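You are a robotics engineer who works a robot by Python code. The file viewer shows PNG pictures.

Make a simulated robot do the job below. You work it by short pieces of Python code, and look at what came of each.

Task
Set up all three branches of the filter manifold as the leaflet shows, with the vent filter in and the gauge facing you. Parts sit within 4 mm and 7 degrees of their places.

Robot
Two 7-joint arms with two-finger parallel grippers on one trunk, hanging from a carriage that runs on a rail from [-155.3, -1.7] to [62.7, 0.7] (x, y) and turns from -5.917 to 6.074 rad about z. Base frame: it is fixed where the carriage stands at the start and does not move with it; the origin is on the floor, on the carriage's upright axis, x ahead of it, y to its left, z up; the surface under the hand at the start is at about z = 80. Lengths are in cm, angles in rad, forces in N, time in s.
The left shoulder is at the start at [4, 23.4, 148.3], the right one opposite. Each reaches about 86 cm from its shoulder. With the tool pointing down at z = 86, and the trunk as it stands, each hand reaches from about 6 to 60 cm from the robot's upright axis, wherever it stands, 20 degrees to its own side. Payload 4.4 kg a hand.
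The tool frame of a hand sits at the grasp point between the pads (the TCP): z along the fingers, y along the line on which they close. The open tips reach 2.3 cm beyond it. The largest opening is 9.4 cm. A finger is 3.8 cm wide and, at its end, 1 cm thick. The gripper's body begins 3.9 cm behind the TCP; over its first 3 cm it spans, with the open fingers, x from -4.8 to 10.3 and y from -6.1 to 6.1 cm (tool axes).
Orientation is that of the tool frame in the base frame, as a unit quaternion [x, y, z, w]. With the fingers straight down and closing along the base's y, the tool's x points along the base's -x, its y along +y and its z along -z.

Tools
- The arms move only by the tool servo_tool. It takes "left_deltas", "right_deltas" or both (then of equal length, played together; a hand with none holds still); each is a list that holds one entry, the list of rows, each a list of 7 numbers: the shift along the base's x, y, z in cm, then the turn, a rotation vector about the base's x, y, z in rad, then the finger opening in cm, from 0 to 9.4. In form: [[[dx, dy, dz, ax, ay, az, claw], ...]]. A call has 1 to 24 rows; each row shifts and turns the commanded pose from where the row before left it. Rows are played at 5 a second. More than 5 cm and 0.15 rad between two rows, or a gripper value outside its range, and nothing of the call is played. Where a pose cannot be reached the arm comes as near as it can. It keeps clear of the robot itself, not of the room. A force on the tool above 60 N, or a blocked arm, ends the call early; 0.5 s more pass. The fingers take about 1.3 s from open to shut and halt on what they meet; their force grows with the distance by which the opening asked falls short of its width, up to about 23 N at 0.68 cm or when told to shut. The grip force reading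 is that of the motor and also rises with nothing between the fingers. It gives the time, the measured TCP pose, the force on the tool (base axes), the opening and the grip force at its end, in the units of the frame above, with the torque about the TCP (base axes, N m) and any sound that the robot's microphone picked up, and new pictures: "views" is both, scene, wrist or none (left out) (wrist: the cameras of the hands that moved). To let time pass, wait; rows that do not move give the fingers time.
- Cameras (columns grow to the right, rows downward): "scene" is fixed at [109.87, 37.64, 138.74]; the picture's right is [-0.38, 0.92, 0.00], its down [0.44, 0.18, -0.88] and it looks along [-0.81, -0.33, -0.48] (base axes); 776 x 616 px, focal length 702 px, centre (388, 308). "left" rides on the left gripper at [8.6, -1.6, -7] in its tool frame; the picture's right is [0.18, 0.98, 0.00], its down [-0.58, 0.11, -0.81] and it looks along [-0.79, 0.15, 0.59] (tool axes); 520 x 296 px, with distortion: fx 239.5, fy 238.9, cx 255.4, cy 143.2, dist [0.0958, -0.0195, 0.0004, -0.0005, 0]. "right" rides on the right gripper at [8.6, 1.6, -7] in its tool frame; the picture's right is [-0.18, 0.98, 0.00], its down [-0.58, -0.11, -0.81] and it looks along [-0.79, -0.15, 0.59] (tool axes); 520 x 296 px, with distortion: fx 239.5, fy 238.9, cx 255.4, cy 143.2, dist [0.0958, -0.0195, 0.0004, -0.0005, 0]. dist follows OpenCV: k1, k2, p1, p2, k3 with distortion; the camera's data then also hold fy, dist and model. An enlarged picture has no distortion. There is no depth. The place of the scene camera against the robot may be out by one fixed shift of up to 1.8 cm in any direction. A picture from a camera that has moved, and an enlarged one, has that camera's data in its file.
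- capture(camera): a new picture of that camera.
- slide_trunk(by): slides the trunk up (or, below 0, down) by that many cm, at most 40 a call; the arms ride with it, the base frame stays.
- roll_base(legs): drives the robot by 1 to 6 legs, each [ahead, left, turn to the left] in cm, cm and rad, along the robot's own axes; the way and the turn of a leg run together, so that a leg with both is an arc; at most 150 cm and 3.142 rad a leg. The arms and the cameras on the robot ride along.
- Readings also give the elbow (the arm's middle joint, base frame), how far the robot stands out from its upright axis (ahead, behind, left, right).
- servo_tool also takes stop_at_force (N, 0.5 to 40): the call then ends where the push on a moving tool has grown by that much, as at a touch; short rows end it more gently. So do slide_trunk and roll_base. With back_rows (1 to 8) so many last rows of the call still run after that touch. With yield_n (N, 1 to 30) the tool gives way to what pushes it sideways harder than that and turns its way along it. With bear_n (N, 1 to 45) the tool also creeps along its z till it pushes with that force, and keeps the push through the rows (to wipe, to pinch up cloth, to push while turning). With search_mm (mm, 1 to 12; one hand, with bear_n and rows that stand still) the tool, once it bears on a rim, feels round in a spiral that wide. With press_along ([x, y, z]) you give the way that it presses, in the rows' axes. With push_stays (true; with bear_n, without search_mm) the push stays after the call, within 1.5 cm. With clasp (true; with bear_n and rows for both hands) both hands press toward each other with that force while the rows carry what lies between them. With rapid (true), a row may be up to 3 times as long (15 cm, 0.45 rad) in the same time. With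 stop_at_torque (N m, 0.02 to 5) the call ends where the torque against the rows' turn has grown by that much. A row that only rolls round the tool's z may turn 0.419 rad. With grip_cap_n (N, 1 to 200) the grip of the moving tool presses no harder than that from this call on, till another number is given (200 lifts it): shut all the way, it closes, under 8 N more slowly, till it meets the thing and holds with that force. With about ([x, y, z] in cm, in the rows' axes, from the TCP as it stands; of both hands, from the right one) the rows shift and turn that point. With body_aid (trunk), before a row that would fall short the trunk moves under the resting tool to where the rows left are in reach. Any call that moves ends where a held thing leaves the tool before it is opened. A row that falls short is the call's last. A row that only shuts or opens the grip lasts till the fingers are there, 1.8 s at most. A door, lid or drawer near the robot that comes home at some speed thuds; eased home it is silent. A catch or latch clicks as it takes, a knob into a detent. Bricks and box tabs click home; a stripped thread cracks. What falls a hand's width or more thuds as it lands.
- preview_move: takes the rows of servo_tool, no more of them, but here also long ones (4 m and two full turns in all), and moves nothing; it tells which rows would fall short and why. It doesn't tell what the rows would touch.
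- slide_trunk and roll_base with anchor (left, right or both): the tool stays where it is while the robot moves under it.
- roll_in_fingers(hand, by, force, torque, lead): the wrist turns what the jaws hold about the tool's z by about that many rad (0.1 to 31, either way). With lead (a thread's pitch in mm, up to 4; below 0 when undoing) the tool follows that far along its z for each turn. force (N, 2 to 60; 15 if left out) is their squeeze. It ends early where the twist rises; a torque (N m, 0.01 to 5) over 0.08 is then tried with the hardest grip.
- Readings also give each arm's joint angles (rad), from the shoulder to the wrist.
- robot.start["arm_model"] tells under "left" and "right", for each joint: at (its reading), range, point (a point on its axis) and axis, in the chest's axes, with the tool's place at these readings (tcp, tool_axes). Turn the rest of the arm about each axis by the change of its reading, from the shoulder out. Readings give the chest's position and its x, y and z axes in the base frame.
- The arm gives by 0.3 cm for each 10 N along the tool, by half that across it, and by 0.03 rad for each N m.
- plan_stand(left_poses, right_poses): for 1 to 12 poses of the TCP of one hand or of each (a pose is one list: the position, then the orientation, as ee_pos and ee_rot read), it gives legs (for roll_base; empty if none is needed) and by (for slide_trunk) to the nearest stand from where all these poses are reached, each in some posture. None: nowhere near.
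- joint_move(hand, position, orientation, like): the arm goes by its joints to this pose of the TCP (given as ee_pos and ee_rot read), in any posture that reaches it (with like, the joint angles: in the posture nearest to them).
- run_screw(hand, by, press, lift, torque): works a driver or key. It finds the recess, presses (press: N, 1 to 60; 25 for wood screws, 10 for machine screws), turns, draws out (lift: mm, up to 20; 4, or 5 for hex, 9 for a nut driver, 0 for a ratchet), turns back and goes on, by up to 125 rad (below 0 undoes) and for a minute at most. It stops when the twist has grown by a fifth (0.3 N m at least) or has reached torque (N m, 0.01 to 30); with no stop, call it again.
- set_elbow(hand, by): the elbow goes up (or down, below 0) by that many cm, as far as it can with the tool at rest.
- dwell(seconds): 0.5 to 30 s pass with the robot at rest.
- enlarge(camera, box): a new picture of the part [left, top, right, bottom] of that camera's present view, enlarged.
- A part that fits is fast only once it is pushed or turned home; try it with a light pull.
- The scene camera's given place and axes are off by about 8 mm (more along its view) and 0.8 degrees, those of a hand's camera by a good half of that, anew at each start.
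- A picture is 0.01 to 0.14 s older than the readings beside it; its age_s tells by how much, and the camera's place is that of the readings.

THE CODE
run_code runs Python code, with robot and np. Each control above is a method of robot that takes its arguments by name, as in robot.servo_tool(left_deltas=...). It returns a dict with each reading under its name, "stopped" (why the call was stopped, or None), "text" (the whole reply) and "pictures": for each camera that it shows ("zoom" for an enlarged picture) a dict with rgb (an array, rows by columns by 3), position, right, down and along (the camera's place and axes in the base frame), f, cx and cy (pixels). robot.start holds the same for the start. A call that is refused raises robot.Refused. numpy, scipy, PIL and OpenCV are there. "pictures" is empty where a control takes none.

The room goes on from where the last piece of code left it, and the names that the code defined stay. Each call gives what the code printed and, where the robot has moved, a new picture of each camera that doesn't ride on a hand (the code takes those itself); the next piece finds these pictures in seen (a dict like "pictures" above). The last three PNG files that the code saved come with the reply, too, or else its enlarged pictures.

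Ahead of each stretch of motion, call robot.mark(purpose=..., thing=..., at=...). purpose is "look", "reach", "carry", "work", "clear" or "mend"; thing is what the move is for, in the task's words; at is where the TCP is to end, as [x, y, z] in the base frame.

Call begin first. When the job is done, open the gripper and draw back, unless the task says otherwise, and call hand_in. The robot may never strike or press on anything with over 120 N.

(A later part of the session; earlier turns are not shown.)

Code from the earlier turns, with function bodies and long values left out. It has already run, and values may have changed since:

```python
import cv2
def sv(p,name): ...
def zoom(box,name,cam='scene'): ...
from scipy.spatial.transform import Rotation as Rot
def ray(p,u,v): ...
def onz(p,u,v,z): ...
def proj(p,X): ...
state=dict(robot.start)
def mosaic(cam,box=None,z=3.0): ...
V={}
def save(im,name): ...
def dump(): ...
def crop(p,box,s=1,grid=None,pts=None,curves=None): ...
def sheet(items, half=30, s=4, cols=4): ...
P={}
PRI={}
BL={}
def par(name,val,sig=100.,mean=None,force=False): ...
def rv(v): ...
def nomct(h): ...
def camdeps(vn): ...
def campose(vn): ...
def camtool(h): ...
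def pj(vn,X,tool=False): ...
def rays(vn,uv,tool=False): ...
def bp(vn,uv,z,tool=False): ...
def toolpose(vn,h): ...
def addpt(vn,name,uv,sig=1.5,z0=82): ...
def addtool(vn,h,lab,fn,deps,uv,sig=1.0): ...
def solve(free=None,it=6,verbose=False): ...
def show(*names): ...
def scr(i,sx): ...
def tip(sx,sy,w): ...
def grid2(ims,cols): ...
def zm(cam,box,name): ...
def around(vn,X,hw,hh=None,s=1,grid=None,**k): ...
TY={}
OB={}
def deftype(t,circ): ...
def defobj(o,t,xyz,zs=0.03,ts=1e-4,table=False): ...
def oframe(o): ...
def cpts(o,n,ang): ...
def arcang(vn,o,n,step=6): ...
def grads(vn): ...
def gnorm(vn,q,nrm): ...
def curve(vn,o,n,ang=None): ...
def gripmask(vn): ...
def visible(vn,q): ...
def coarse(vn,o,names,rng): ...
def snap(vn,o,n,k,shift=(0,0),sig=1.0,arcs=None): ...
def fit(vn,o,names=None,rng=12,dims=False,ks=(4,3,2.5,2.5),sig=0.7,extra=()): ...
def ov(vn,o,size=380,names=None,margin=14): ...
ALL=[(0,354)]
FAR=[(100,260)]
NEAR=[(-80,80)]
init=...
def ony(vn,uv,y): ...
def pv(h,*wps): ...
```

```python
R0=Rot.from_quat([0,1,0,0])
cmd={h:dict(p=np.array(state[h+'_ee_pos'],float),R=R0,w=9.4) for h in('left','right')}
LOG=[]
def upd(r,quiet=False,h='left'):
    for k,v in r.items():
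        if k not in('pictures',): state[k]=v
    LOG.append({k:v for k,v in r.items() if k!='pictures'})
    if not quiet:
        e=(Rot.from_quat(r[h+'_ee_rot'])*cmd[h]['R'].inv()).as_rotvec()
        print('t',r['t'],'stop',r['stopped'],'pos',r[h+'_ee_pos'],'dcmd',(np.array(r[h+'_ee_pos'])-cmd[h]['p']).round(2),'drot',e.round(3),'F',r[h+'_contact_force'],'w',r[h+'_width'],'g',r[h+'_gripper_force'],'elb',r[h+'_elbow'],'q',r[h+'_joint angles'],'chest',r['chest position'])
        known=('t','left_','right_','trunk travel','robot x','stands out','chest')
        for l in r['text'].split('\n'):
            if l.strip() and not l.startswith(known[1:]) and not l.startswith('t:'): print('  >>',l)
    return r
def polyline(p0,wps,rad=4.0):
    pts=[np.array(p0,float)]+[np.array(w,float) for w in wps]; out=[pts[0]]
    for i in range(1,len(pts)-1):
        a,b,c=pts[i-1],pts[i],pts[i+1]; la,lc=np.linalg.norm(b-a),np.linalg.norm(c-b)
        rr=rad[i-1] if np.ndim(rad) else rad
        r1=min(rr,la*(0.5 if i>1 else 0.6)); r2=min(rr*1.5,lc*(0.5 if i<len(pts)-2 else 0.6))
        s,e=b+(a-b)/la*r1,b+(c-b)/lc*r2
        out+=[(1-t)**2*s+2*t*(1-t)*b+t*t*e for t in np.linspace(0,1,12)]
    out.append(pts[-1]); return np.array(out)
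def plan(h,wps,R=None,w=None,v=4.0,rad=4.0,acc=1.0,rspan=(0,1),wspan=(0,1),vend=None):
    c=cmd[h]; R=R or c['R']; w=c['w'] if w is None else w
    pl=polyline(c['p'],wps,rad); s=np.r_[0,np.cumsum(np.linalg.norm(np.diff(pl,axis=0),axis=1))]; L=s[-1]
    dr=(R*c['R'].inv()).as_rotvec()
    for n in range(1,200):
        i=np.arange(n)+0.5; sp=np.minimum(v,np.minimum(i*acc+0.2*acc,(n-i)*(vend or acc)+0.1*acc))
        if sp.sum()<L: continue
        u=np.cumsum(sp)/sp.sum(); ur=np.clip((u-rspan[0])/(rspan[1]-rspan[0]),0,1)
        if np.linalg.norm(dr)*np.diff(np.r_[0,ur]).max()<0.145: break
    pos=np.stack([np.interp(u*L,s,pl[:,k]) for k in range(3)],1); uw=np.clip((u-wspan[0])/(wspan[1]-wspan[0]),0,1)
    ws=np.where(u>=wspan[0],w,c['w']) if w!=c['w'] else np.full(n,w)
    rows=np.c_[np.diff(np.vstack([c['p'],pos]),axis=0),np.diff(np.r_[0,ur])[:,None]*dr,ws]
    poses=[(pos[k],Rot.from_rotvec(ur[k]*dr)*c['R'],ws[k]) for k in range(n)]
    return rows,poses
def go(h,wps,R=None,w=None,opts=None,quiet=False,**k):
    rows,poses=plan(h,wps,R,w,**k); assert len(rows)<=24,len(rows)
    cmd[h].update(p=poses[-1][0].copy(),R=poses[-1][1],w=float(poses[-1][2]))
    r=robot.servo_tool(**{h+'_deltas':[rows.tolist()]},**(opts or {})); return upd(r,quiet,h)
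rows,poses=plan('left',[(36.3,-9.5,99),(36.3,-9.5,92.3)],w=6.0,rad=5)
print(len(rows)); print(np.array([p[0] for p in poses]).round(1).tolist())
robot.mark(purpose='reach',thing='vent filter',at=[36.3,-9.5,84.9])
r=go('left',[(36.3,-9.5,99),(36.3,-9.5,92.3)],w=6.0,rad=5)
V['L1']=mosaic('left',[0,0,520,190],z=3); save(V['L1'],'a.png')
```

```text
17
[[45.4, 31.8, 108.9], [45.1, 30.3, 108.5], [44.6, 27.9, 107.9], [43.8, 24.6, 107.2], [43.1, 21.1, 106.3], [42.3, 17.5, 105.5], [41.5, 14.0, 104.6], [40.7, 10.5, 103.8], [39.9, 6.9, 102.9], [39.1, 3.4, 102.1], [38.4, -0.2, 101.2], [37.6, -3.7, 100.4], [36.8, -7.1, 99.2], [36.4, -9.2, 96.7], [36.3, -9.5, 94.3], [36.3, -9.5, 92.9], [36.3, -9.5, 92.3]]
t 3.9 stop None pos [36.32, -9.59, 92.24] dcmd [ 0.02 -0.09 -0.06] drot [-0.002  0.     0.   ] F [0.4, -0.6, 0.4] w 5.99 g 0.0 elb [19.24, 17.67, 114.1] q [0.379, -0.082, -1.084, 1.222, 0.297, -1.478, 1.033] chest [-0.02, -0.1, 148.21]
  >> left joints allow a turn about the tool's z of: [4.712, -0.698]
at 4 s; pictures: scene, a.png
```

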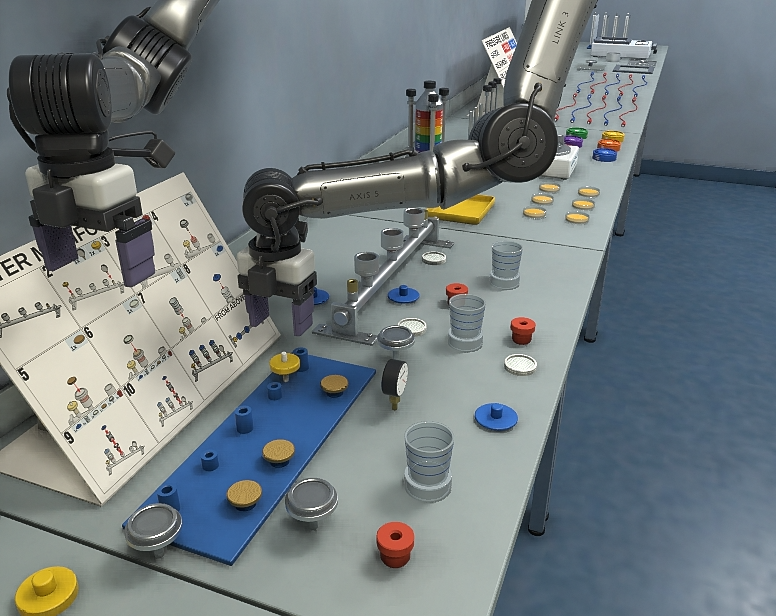

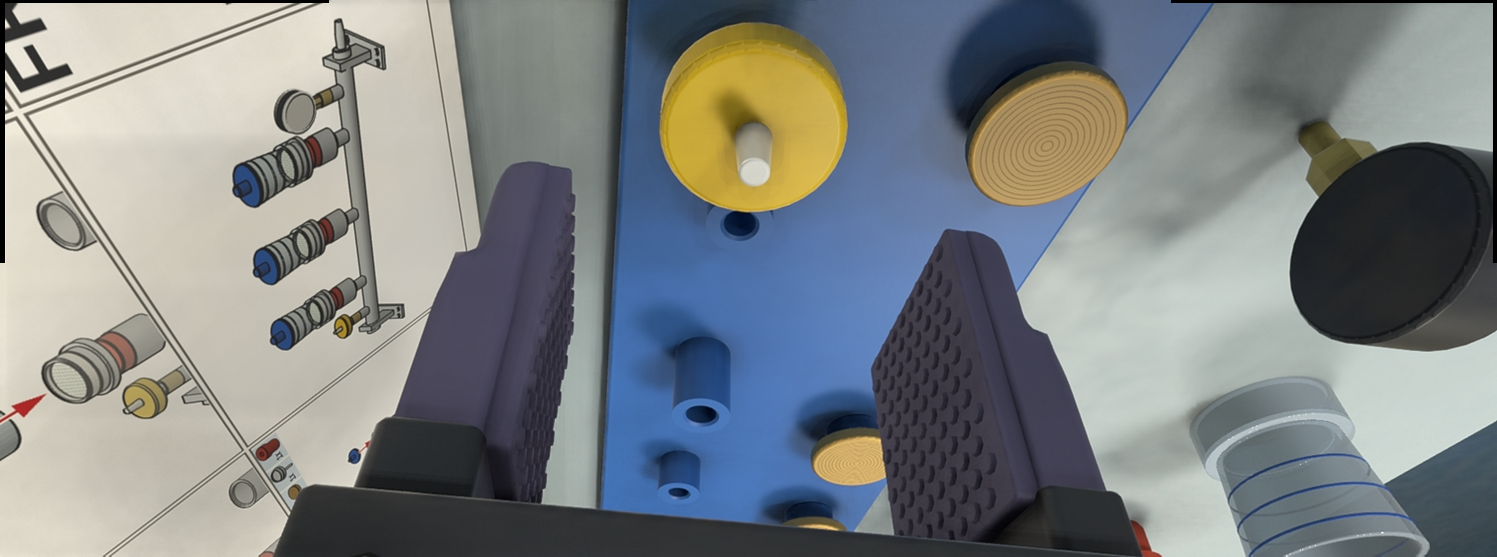

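```python
V['S1v']=mosaic('scene',[230,250,330,345],z=6)
print('given cam - tcp',(V['L1']['position']-V['L1']['tcp']).round(2),V['L1']['right'],V['L1']['along'])
print(pj('L1',[P['o_V'][:3]+[0,0,4.9],P['o_F3'][:3]+[0,0,.58]]))
it=[('L1',755,172,'nt'),('S0',1139,1408,'nt'),('L1',1047,146,'F3'),('S0',1337,1527,'F3'),('L1',701,412,'k3'),('S0',977,1646,'k3'),('L1',679,491,'k4'),('S0',838,1820,'k4'),
('L1',740,224,'k2'),('S0',1098,1543,'k2'),('L1',856,458,'F2'),('S0',1113,1800,'F2'),('L1',571,168,'t'),('L1',947,229,'t'),('L1',871,370,'t')]
save(sheet(it,half=40,s=3),'a.png'); save(crop(V['S1v'],[0,0,780,620],1.3,50),'b.png')
```

```text
given cam - tcp [-8.58 -1.52  7.  ] [-1.839e-01  9.830e-01  8.000e-04] [ 0.7915  0.1485 -0.5929]
[[ 740.42555145  135.17508591]
 [1044.81364939  134.15468924]]
at 4 s; pictures: a.png, b.png
```

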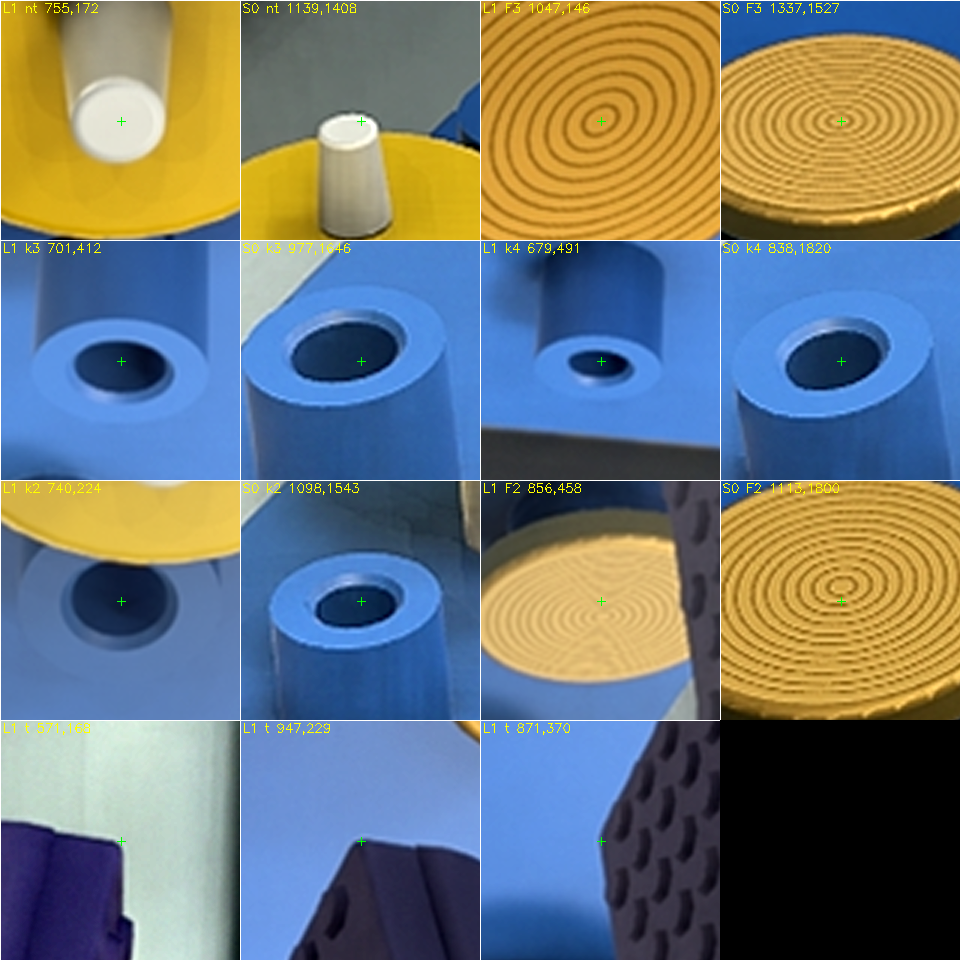

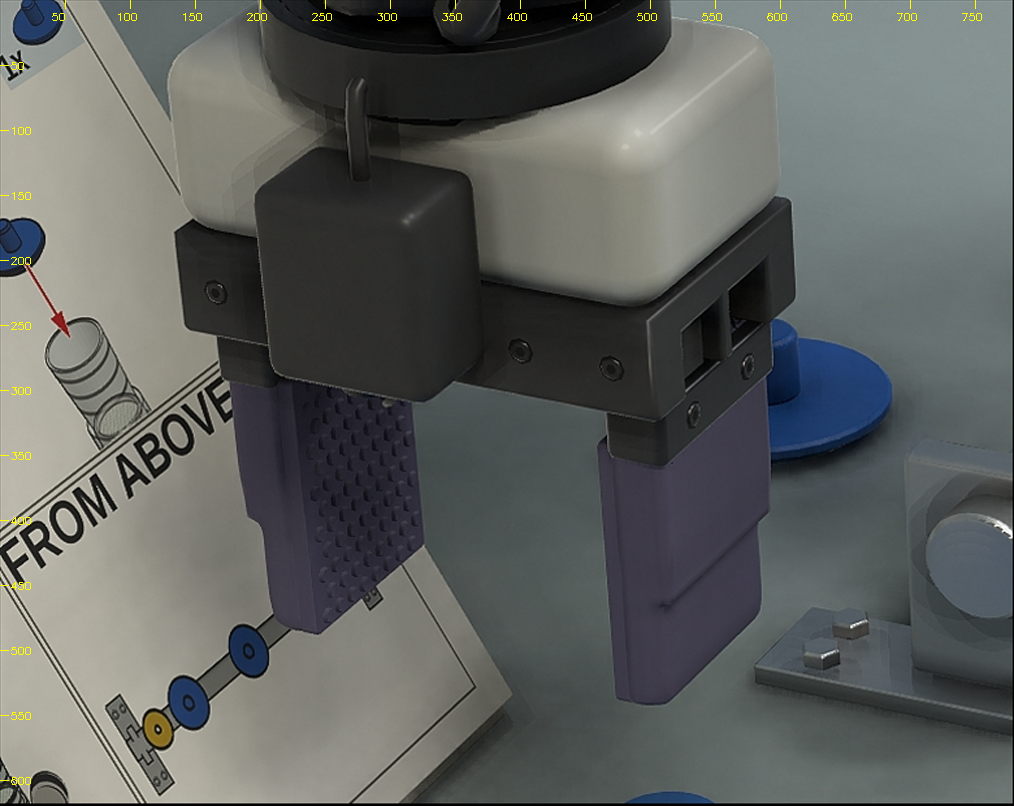

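```python
for n,obs in {'Vnt':[('L1',(754,172)),('S0',(1134.7,1410.5))],'F3c':[('L1',(1047,145.7)),('S0',(1336.8,1527))],'k3':[('L1',(701.5,415)),('S0',(971.8,1640.5))],
  'k4':[('L1',(678.8,492.8)),('S0',(835.5,1817.3))],'k2':[('L1',(739.7,224.3)),('S0',(1096,1542.3))],'F2c':[('L1',(856,462.7)),('S0',(1113.3,1795))]}.items():
    for vn,uv in obs: addpt(vn,n,uv,1.0)
for sx,sy,uv in[(1,-1,(571,168)),(1,1,(946.5,228)),(-1,1,(870.5,370))]: addtool('L1','left','t%d%d'%(sx,sy),tip(sx,sy,6.0),['tip'],uv,1.5)
for i,uv in [(0,(216,292)),(2,(520,351)),(3,(611,368))]: addtool('S1v','left','s%d'%i,scr(i,-1),['scr'],(np.array(uv)-0.15)/1.3,1.0)
for sx,sy,uv in[(-1,-1,(318,634)),(1,-1,(424,544)),(-1,1,(616,698))]: addtool('S1v','left','t%d%d'%(sx,sy),tip(sx,sy,6.0),['tip'],(np.array(uv)-0.15)/1.3,2.0)
allc={k:BL.pop(k) for k in list(BL) if k[0] in('c','tab')}
print(solve(it=10,verbose=0.9))
show('cam_scene','cam_left','scr','tip','Vnt','F3c','F2c','k2','k3','k4','rackA','B1c','B2c','S1c','n_L1','n_L0')
print(camtool('left')[1]); BL.update(allc)
```

```text
12.699393390476962
cam_scene [-3.9880e-01  4.0930e-01 -1.0416e+00  8.9000e-03 -9.0000e-04  1.1000e-03] +- [0.1521 0.1313 0.0957 0.0016 0.0017 0.001 ]
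cam_left [-0.1829  0.0284 -0.4831 -0.0065  0.0032 -0.0016] +- [0.0158 0.0411 0.0425 0.0029 0.0015 0.0011]
scr [ 2.625  3.933  2.157 -4.794] +- [0.034 0.009 0.006 0.038]
tip [1.858 0.075 2.302] +- [0.013 0.013 0.03 ]
Vnt [36.88  -9.147 85.775] +- [0.051 0.037 0.061]
F3c [36.775 -1.237 82.69 ] +- [0.051 0.044 0.062]
F2c [52.647 -1.14  82.636] +- [0.077 0.053 0.069]
k2 [40.827 -8.691 82.665] +- [0.056 0.041 0.062]
k3 [48.793 -8.585 83.833] +- [0.067 0.048 0.063]
k4 [56.781 -8.492 82.612] +- [0.078 0.058 0.075]
rackA [68.422  2.111 80.509] +- [0.111 0.101 0.147]
B1c [70.255 -5.758 84.951] +- [0.087 0.082 0.107]
B2c [60.119  7.61  84.716] +- [0.103 0.079 0.115]
S1c [60.737 17.728 83.161] +- [0.109 0.069 0.12 ]
n_L1 [ 0.009 -0.026  0.014 -0.    -0.    -0.   ] +- [0.038 0.033 0.038 0.001 0.001 0.001]
n_L0 [-0.001 -0.002  0.003 -0.    -0.     0.   ] +- [0.04  0.038 0.039 0.001 0.001 0.001]
[ 8.93279863 -1.84794396 -7.30890495]
at 4 s; pictures: none, as the robot has not moved
```

```python
def zat(vn,uv,xy):
    t,d=rays(vn,uv); d=d[0]; s=((np.array(xy)-t[:2])@d[:2])/(d[:2]@d[:2]); X=t+s*d; return X.round(2)
for n,uv in {'tipbot':(247,366.5),'disc near bottom':(238,321),'disc near top':(238,289),'nip base near':(236,246)}.items():
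    rr={'tipbot':.3,'disc near bottom':2.0,'disc near top':2.0,'nip base near':.42}[n]; dd=campose('z6')[1][:2]-P['Vnt'][:2]; dd/=np.linalg.norm(dd)
    print(n,zat('z6',uv,P['Vnt'][:2]+rr*dd))
deftype('V',{'top':(3.85,2.02,[(100,155),(205,260)]),'bot':(2.9,2.0,[(-80,-20),(20,80)]),'tip':(0.05,.34,[(-70,70)]),'nb':(3.9,.42,NEAR),'nt':(5.15,.32,FAR)})
defobj('V','V',[36.88,-9.15,80.6],zs=0.01,ts=0.02)
for vn,nm in(('L1',['top','bot','nb','nt']),('z6',None)):
    for n in nm or TY['V']: snap(vn,'V',n,5,sig=.7)
for k in(4,3,2.5,2.5):
    solve(set(['o_V']+['c_V_'+n for n in TY['V']]))
    for vn,nm in(('L1',['top','bot','nb','nt']),('z6',None)):
        for n in nm or TY['V']: snap(vn,'V',n,k,sig=.7)
show('o_V',*['c_V_'+n for n in TY['V']])
save(grid2([ov('L1','V',450),ov('z6','V',450)],2),'a.png')
```

```text
tipbot [37.14 -9.   80.93]
disc near bottom [38.64 -8.2  83.38]
disc near top [38.61 -8.14 84.27]
nip base near [37.26 -8.96 84.49]
o_V [ 3.6882e+01 -9.1440e+00  8.0600e+01 -0.0000e+00  3.0000e-03] +- [0.022 0.016 0.01  0.004 0.005]
c_V_top [3.767 2.169] +- [0.029 0.018]
c_V_bot [2.67  1.894] +- [0.022 0.011]
c_V_tip [0.193 0.391] +- [0.038 0.037]
c_V_nb [3.951 0.461] +- [0.021 0.014]
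c_V_nt [5.183 0.338] +- [0.021 0.015]
at 4 s; pictures: a.png
```

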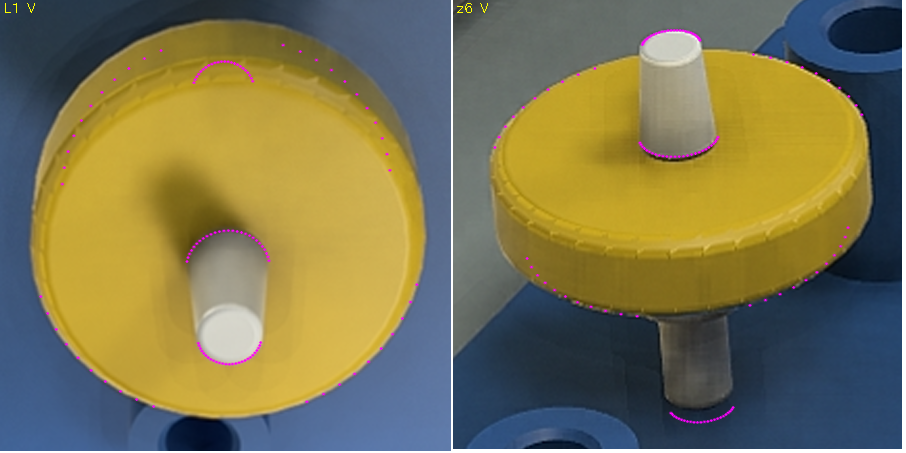

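```python
deftype('V',{'top':(3.6,2.18,[(100,155),(205,260)]),'bot':(2.75,2.18,[(-80,80)]),'tip':(0.06,.33,[(-70,70)]),'nb':(3.72,.46,NEAR),'nt':(4.96,.34,FAR)})
defobj('V','V',[36.88,-9.145,80.82],zs=0.01,ts=0.02)
def multi(o,views,ks=(4,3,2.5,2.5),dims=True,extra=()):
    for k in ks:
        for vn,nm in views.items():
            for n in nm or TY[OB[o]]: snap(vn,o,n,k,sig=.7)
        solve(set(['o_'+o]+(['c_%s_%s'%(OB[o],n) for n in TY[OB[o]]] if dims else [])+list(extra)))
multi('V',{'L1':['top','bot','nb','nt'],'z6':None})
show('o_V',*['c_V_'+n for n in TY['V']])
save(grid2([ov('L1','V',400),ov('z6','V',400)],2),'a.png')
```

```text
o_V [ 3.6885e+01 -9.1700e+00  8.0820e+01 -6.0000e-03  3.0000e-03] +- [0.021 0.016 0.01  0.004 0.005]
c_V_top [3.541 2.172] +- [0.029 0.019]
c_V_bot [2.692 2.178] +- [0.022 0.012]
c_V_tip [0.19  0.394] +- [0.037 0.037]
c_V_nb [3.728 0.459] +- [0.021 0.014]
c_V_nt [4.963 0.338] +- [0.021 0.015]
at 4 s; pictures: a.png
```

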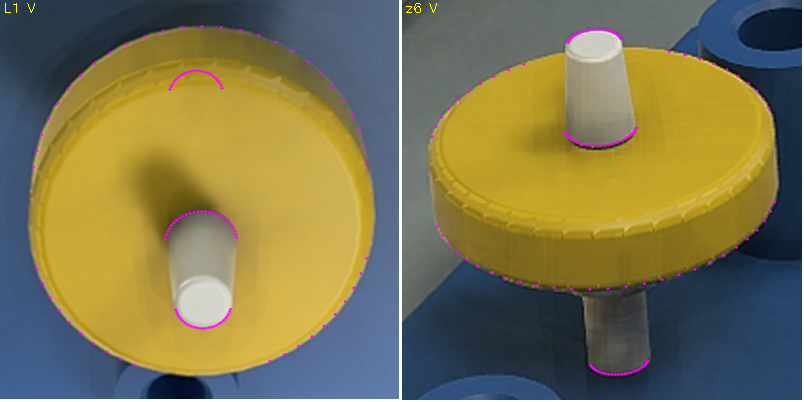

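```python
def tcpv(vn):
    Rc,tc=campose(vn); Rt,tt=camtool(V[vn]['cam']); R=Rc@Rt.T; return R,tc-R@tt
def bias(vn):
    R,t=tcpv(vn); return t-V[vn]['cmd']['p']
V['L1']['cmd']=dict(cmd['left']); V['L1']['cmd']['p']=cmd['left']['p'].copy()
print(tcpv('L1')[1].round(3),bias('L1').round(3),(Rot.from_matrix(tcpv('L1')[0])*R0.inv()).as_rotvec().round(4))
def look(name,box=(0,0,520,190),z=3,h='left'):
    V[name]=mosaic(h,list(box),z=z); V[name]['cmd']=dict(p=cmd[h]['p'].copy(),R=cmd[h]['R'],w=cmd[h]['w']); return V[name]
def shut(h,cap):
    cmd[h]['w']=0.0
    return upd(robot.servo_tool(**{h+'_deltas':[[[0,0,0,0,0,0,0]]]},grip_cap_n=cap),h=h)
g=np.array([36.89,-9.15,85.05])-bias('L1')
r=go('left',[(g[0],g[1],89),g],w=5.4,v=2.5,acc=0.7,rad=2)
look('L2',(150,0,370,150),z=3)
print(tcpv('L2')[1].round(3),bias('L2').round(3))
print(fit('L2','V',['top','bot','nb','nt'],rng=10)); show('o_V')
save(grid2([ov('L2','V',400,margin=50)],1),'a.png')
```

```text
[36.341 -9.527 92.246] [ 0.041 -0.027 -0.054] [0.0004 0.0009 0.0008]
t 5.5 stop None pos [36.83, -9.08, 85.01] dcmd [-0.02  0.04 -0.09] drot [-0.002  0.002  0.   ] F [-0.7, -0.5, 0.3] w 5.4 g 0.0 elb [19.15, 14.9, 115.15] q [0.391, -0.159, -1.077, 0.885, 0.286, -1.227, 0.963] chest [-0.02, -0.09, 148.21]
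  >> left joints allow a turn about the tool's z of: [4.363, -0.175]
[37.042 -9.147 85.051] [ 0.193 -0.024 -0.052]
[1.24, 0.77, 1.21]
o_V [ 3.6886e+01 -9.1660e+00  8.0818e+01 -3.0000e-03  3.0000e-03] +- [0.013 0.013 0.004 0.003 0.003]
at 6 s; pictures: scene, a.png
```

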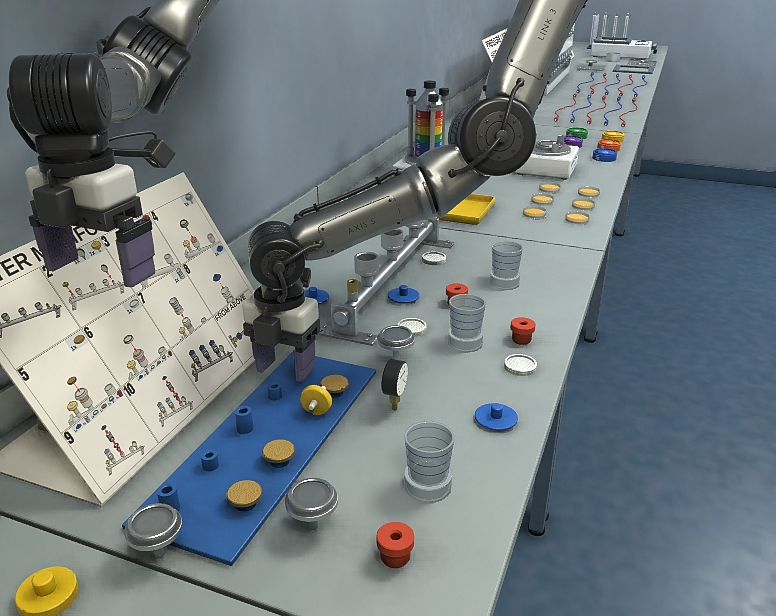

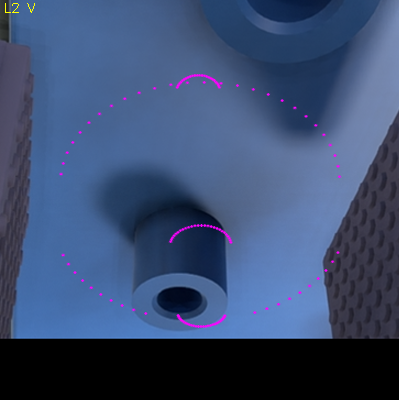

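```python
for k in [k for k in BL if k[0]=='c' and k[1]=='L2']: del BL[k]
zm('scene',[240,335,360,430],'z10'); look('L2',(0,0,520,190),z=3)
save(crop(V['z10'],[0,0,776,616],1.4,50),'a.png'); save(V['L2'],'b.png'); print(state['text'])
```

```text
t: 5.5
left_ee_pos: [36.83, -9.08, 85.01]
left_ee_rot: [0.0, 1.0, -0.001, -0.001]
left_contact_force: [-0.7, -0.5, 0.3]
left_wrist_torque: [-0.01, -0.02, 0.02]
left_width: 5.4
left_gripper_force: 0.0
left_joint angles: [0.391, -0.159, -1.077, 0.885, 0.286, -1.227, 0.963]
left_elbow: [19.15, 14.9, 115.15]
right_ee_pos: [59.89, -16.54, 109.57]
right_ee_rot: [0.001, 1.0, 0.0, 0.0]
right_contact_force: [-0.2, 1.0, 0.1]
right_wrist_torque: [0.0, -0.01, 0.01]
right_width: 9.39
right_gripper_force: 0.0
right_joint angles: [0.752, 0.265, -0.689, 1.241, 0.63, -1.728, 0.527]
right_elbow: [30.93, -31.09, 123.29]
left joints allow a turn about the tool's z of: [4.363, -0.175]
trunk travel left (down, up): [-62.0, 15.0]
robot x, y, heading: [0.0, 0.06, -0.004]
stands out: [65.1, 9.4, 30.0, 39.5]
chest position: [-0.02, -0.09, 148.21]
chest axes: [[1.0, 0.0, 0.0], [0.0, 1.0, 0.0], [0.0, 0.0, 1.0]]
at 6 s; pictures: a.png, b.png
```

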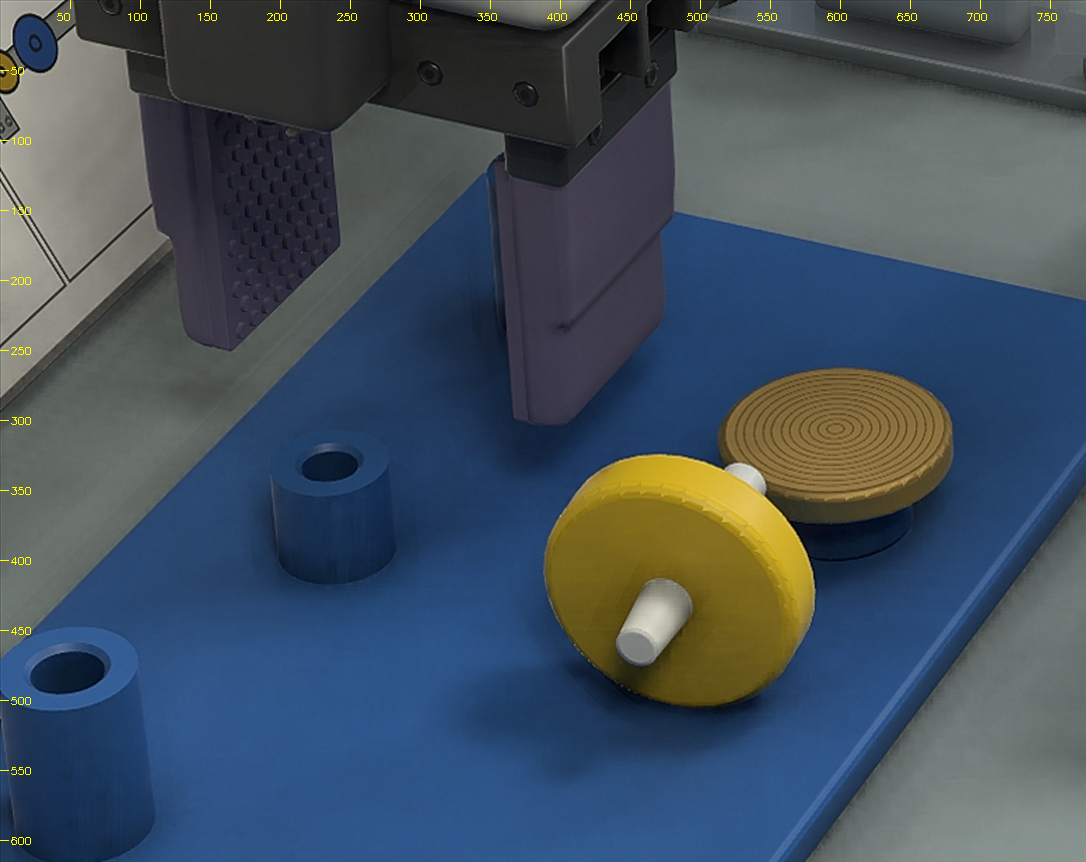

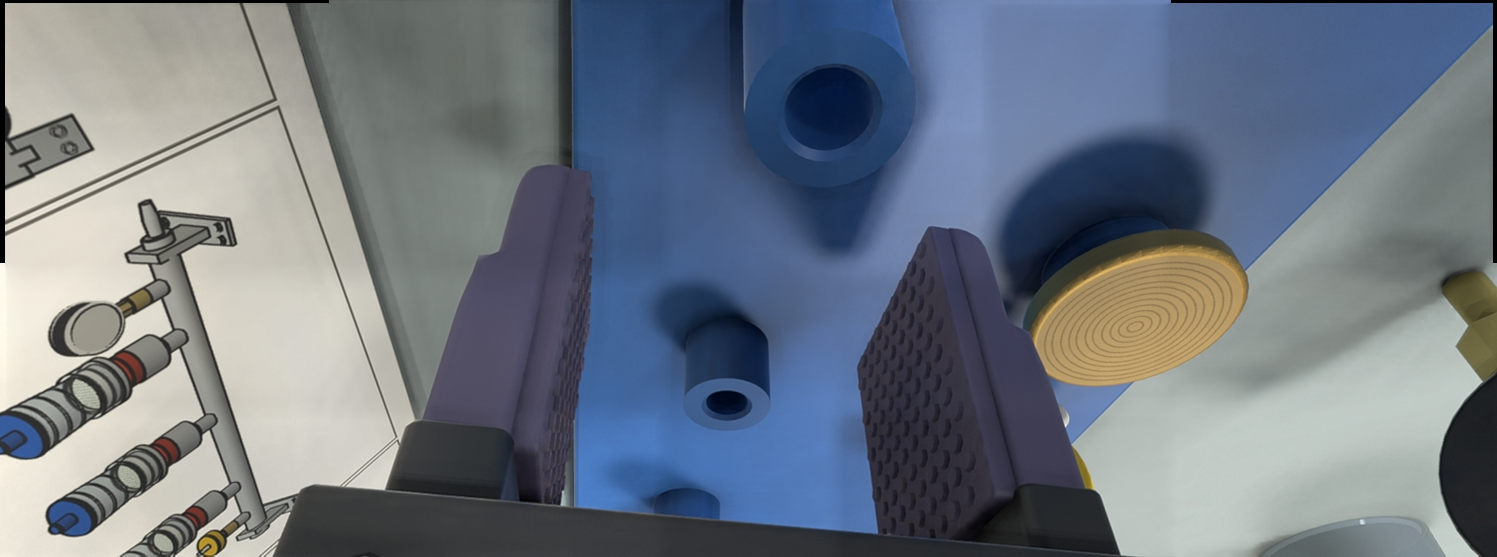

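```python
OR={}
def oframe(o):
    p=P['o_'+o]; return OR.get(o,np.eye(3))@rv([p[3],p[4],0]),p[:3]
def arcang(vn,o,n,step=6):
    R,t=oframe(o); d=R.T@(campose(vn)[1]-t); a0=np.arctan2(d[1],d[0])
    return np.concatenate([a0+np.radians(np.arange(a,b+1e-6,step)) for a,b in TY[OB[o]][n]])
z=(lambda u,v:(np.array([u,v])-0.2)/1.4)
nt=bp('z10',z(636,646),82.9); nb=bp('z10',z(664,609),82.9); st=bp('z10',z(745,483),82.9); print(nt,nb,st)
ax=(nt-st)/np.linalg.norm(nt-st); print(ax,np.linalg.norm(nt-st))
defobj('Vf','V',nt-ax*4.96,zs=0.3,ts=0.3)
OR['Vf']=np.stack([[0,0,-1.],np.cross(ax,[0,0,-1.]),ax],1)
print(fit('z10','Vf',['top','bot','nb','nt'],rng=8,ks=(6,5,4,3,2.5,2.5)))
R,t=oframe('Vf'); print('axis',R[:,2].round(3),'centre',(t+R[:,2]*3.12).round(2),'tip',t.round(2)); show('o_Vf')
zm('scene',[370,350,420,415],'z7b'); zm('scene',[280,470,345,535],'z8b')
def dif(a,b): 
    A,B=V[a]['rgb'],V[b]['rgb']; return np.dstack([A[...,1],B[...,1],B[...,1]])
save(grid2([ov('z10','Vf',450,margin=30),dif('z7','z7b')[100:550,250:520],dif('z8','z8b')[100:550,200:570]],3),'a.png')
```

```text
[43.80998098 -1.28497377 82.9       ] [42.74622287 -1.33980028 82.9       ] [39.05915785 -1.75597676 82.9       ]
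[0.99512143 0.09865768 0.        ] 4.774113968710603
[0.59, 0.46, 0.63, 0.36]
axis [ 0.994  0.105 -0.017] centre [42.03 -1.44 82.96] tip [38.93 -1.77 83.01]
o_Vf [ 3.8926e+01 -1.7700e+00  8.3012e+01 -6.0000e-03  1.7000e-02] +- [0.158 0.098 0.138 0.007 0.007]
at 6 s; pictures: a.png
```

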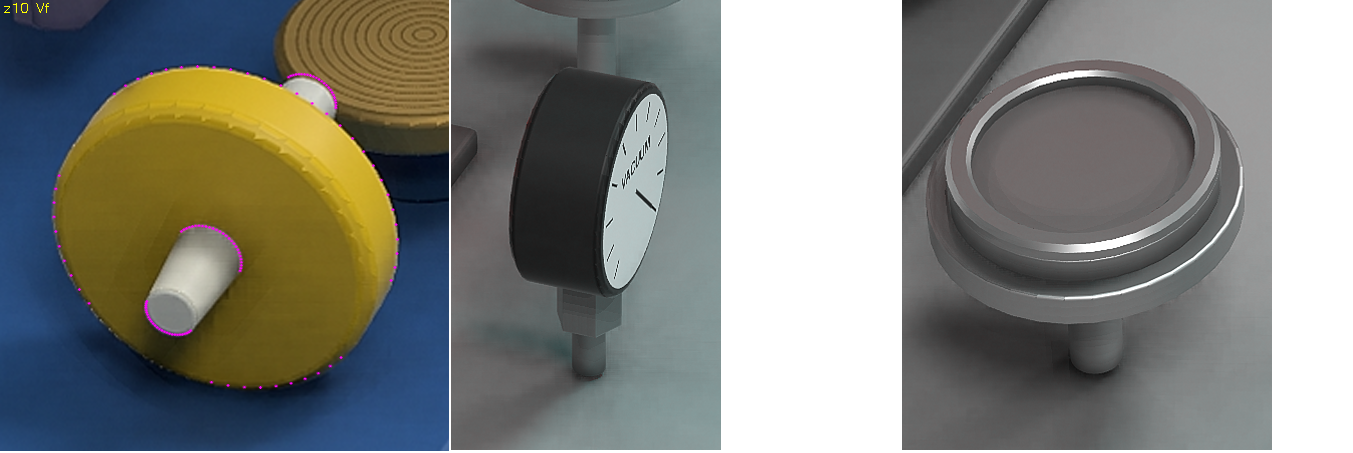

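```python
def edgeshift(vnA,vnB,X,hw):
    ims=[]
    for vn in(vnA,vnB):
        v=V[vn]; u,w=pj(vn,X)[0]; s=4212/v['f']
        M=np.array([[s,0,hw-u*s],[0,s,hw-w*s]]); g=cv2.warpAffine(cv2.cvtColor(v['rgb'],cv2.COLOR_RGB2GRAY).astype(np.float32),M,(2*hw,2*hw),flags=cv2.INTER_CUBIC)
        g=cv2.GaussianBlur(g,(0,0),1.5); ims.append(np.hypot(cv2.Sobel(g,5,1,0),cv2.Sobel(g,5,0,1)))
    W=np.eye(2,3,dtype=np.float32); cc,W=cv2.findTransformECC(ims[0],ims[1],W,cv2.MOTION_TRANSLATION); return round(cc,2),W[:,2].round(2)
zm('scene',[120,495,190,560],'zb1'); zm('scene',[370,315,420,365],'zb3')
print('G',edgeshift('z7','z7b',[36,7.7,85],110)); print('B2',edgeshift('z8','z8b',[60.3,7.6,84.5],170))
print('B1',edgeshift('S0','zb1',[70,-6,84.5],170)); print('B3',edgeshift('S0','zb3',[24,3.1,84.6],110))
def boxpts(lo,hi): return np.array([[x,y,z] for x in(lo[0],hi[0]) for y in(lo[1],hi[1]) for z in(lo[2],hi[2])],float)
EDG=[(0,1),(2,3),(4,5),(6,7),(0,2),(1,3),(4,6),(5,7),(0,4),(1,5),(2,6),(3,7)]
def gboxes(w,h='left'):
    s=-1 if h=='left' else 1; B={}
    for g in(-1,1):
        yy=lambda a,b: sorted([g*(w/2+a),g*(w/2+b)])
        y=yy(0,1.05); B['tip%d'%g]=([-1.88,y[0],0.2],[1.88,y[1],2.3])
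        y=yy(0,1.45); B['fin%d'%g]=([-1.95,y[0],-3.9],[1.95,y[1],0.2])
    B['bar']=([-2.62,-max(4.95,w/2+1.5),-5.9],[2.62,max(4.95,w/2+1.5),-3.9]); B['white']=([-2.7,-4.95,-9.0],[2.7,4.95,-5.9])
    B['box']=([-4.8,-1.7,-8.2],[-2.6,1.7,-4.4]); B['cam']=([7.3,s*1.7-1.6,-9.6],[11.2,s*1.7+1.6,-6.0]); B['brk']=([3,min(0,s*1.7)-.6,-10.6],[8.5,max(0,s*1.7)+.6,-8.4])
    B['ring']=([-3.7,-3.7,-12.5],[3.7,3.7,-9.0])
    return B
def drawg(vn,h,im,s,org):
    R,t=toolpose(vn,h)
    for n,(lo,hi) in gboxes(V[vn]['state'][h+'_width'],h).items():
        q=((pj(vn,boxpts(lo,hi)@R.T+t)-org)*s).astype(int)
        for a,b in EDG: cv2.line(im,tuple(q[a].tolist()),tuple(q[b].tolist()),(0,255,0),1)
    return im
V['S2v']=mosaic('scene',[225,205,365,385],z=4)
a=drawg('S0','right',crop(V['S0'],[0,180,760,1200],0.8),0.8,[0,180])
b=drawg('S2v','left',crop(V['S2v'],[60,0,620,740],1.1),1.1,[60,0])
save(grid2([a,b],2),'a.png')
```

```text
G (1.0, array([-0.05, -0.03], dtype=float32))
B2 (1.0, array([-0.03, -0.01], dtype=float32))
B1 (0.99, array([ 0.12, -0.07], dtype=float32))
B3 (0.99, array([-0.  , -0.07], dtype=float32))
at 6 s; pictures: a.png
```

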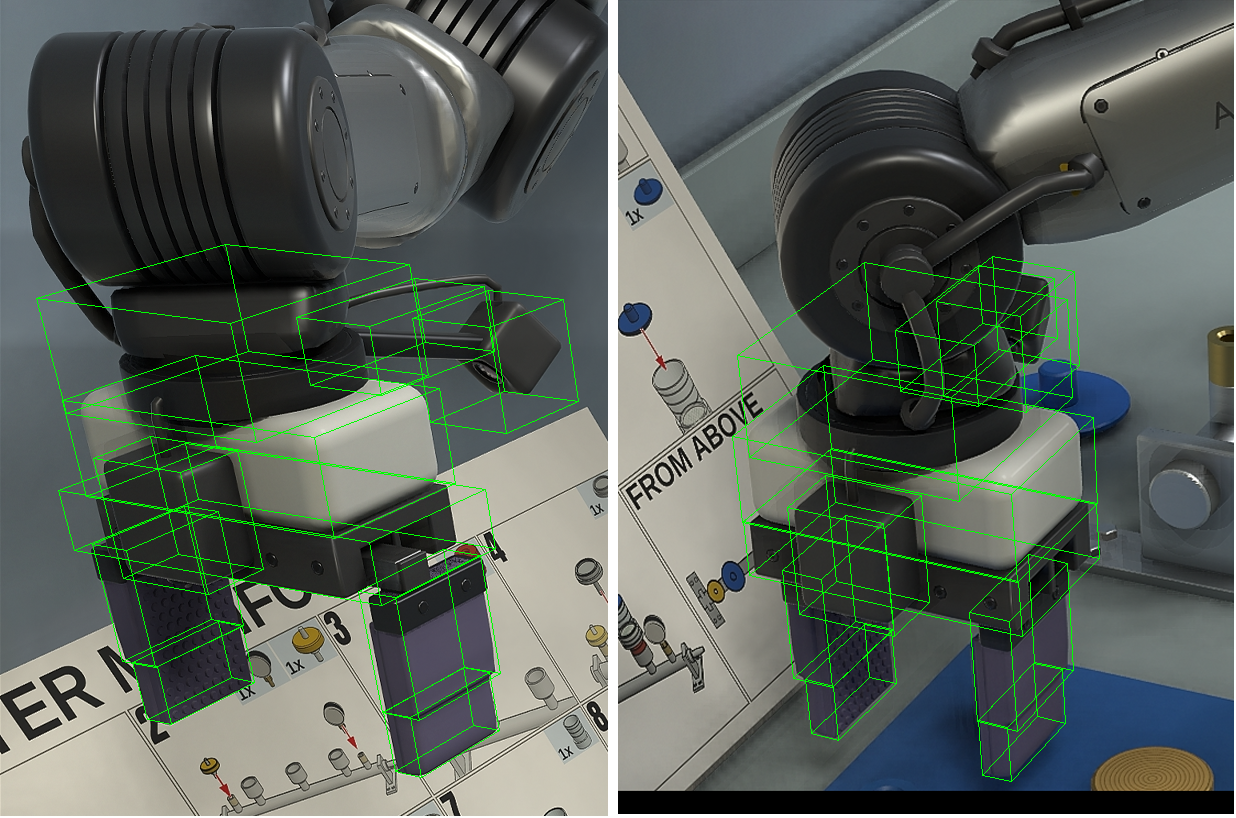

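```python
AM=robot.start['arm_model']
def fk(h,q):
    m=AM[h]; R=np.eye(3); t=np.zeros(3); pts=[]; axs=[]
    for i in range(7):
        p=R@np.array(m['point'][i])+t; a=R@np.array(m['axis'][i]); a/=np.linalg.norm(a); pts.append(p); axs.append(a)
        Q=rv(a*(q[i]-m['at'][i])); R=Q@R; t=Q@(t-p)+p
    return R@np.array(m['tool_axes']).T,R@np.array(m['tcp'])+t,np.array(pts),np.array(axs)
def ik(h,q,p,R,chest,W=None,it=30,pull=None):
    q=np.array(q,float); rg=np.array(AM[h]['range']); W=np.ones(7) if W is None else W
    for _ in range(it):
        Rc,pc,pts,axs=fk(h,q); e=np.r_[(p-chest-pc)/100,Rot.from_matrix(R@Rc.T).as_rotvec()*0.3]
        J=np.vstack([np.cross(axs,(pc-pts)/100).T,axs.T*0.3])
        if np.linalg.norm(e)<1e-4: break
        Jw=J*W; dq=W*(Jw.T@np.linalg.solve(Jw@Jw.T+1e-5*np.eye(6),e)); dq*=min(1,0.2/np.abs(dq).max())
        q=np.clip(q+dq,rg[:,0]+.02,rg[:,1]-.02)
    return q,np.linalg.norm(e)
chest=np.array([0,0,148.3])
for l in LOG: print((fk('left',l['left_joint angles'])[1]+chest-l['left_ee_pos']).round(2),(fk('left',l['left_joint angles'])[2][3]+chest-l['left_elbow']).round(2))
q=np.array(robot.start['left_joint angles'])
for p,R,w in poses: q,e=ik('left',q,p,R.as_matrix(),chest)
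print(q.round(3),LOG[0]['left_joint angles'])
q,e=ik('left',LOG[0]['left_joint angles'],cmd['left']['p'],R0.as_matrix(),chest); print(q.round(3),LOG[1]['left_joint angles'])
# what a difference in lag between joints would do on the last descent
q0,q1=np.array(LOG[0]['left_joint angles']),np.array(LOG[1]['left_joint angles']); rate=(q1-q0)/7.2*11
Rc,pc,pts,axs=fk('left',(q0+q1)/2); print((np.cross(axs,pc-pts)*rate[:,None]*0.03).round(2))
```

```text
[0.01 0.01 0.01] [-0.15 -0.06  0.27]
[0.07 0.06 0.03] [ 0.15 -0.12 -0.07]
[ 0.388 -0.075 -1.101  1.226  0.312 -1.478  1.046] [0.379, -0.082, -1.084, 1.222, 0.297, -1.478, 1.033]
[ 0.395 -0.157 -1.089  0.888  0.295 -1.226  0.972] [0.391, -0.159, -1.077, 0.885, 0.286, -1.227, 0.963]
[[ 0.03  0.    0.02]
 [-0.04 -0.24  0.11]
 [ 0.01  0.    0.  ]
 [-0.08  0.41 -0.46]
 [ 0.01  0.   -0.  ]
 [ 0.1  -0.16  0.  ]
 [ 0.   -0.    0.  ]]
at 6 s; pictures: none, as the robot has not moved
```

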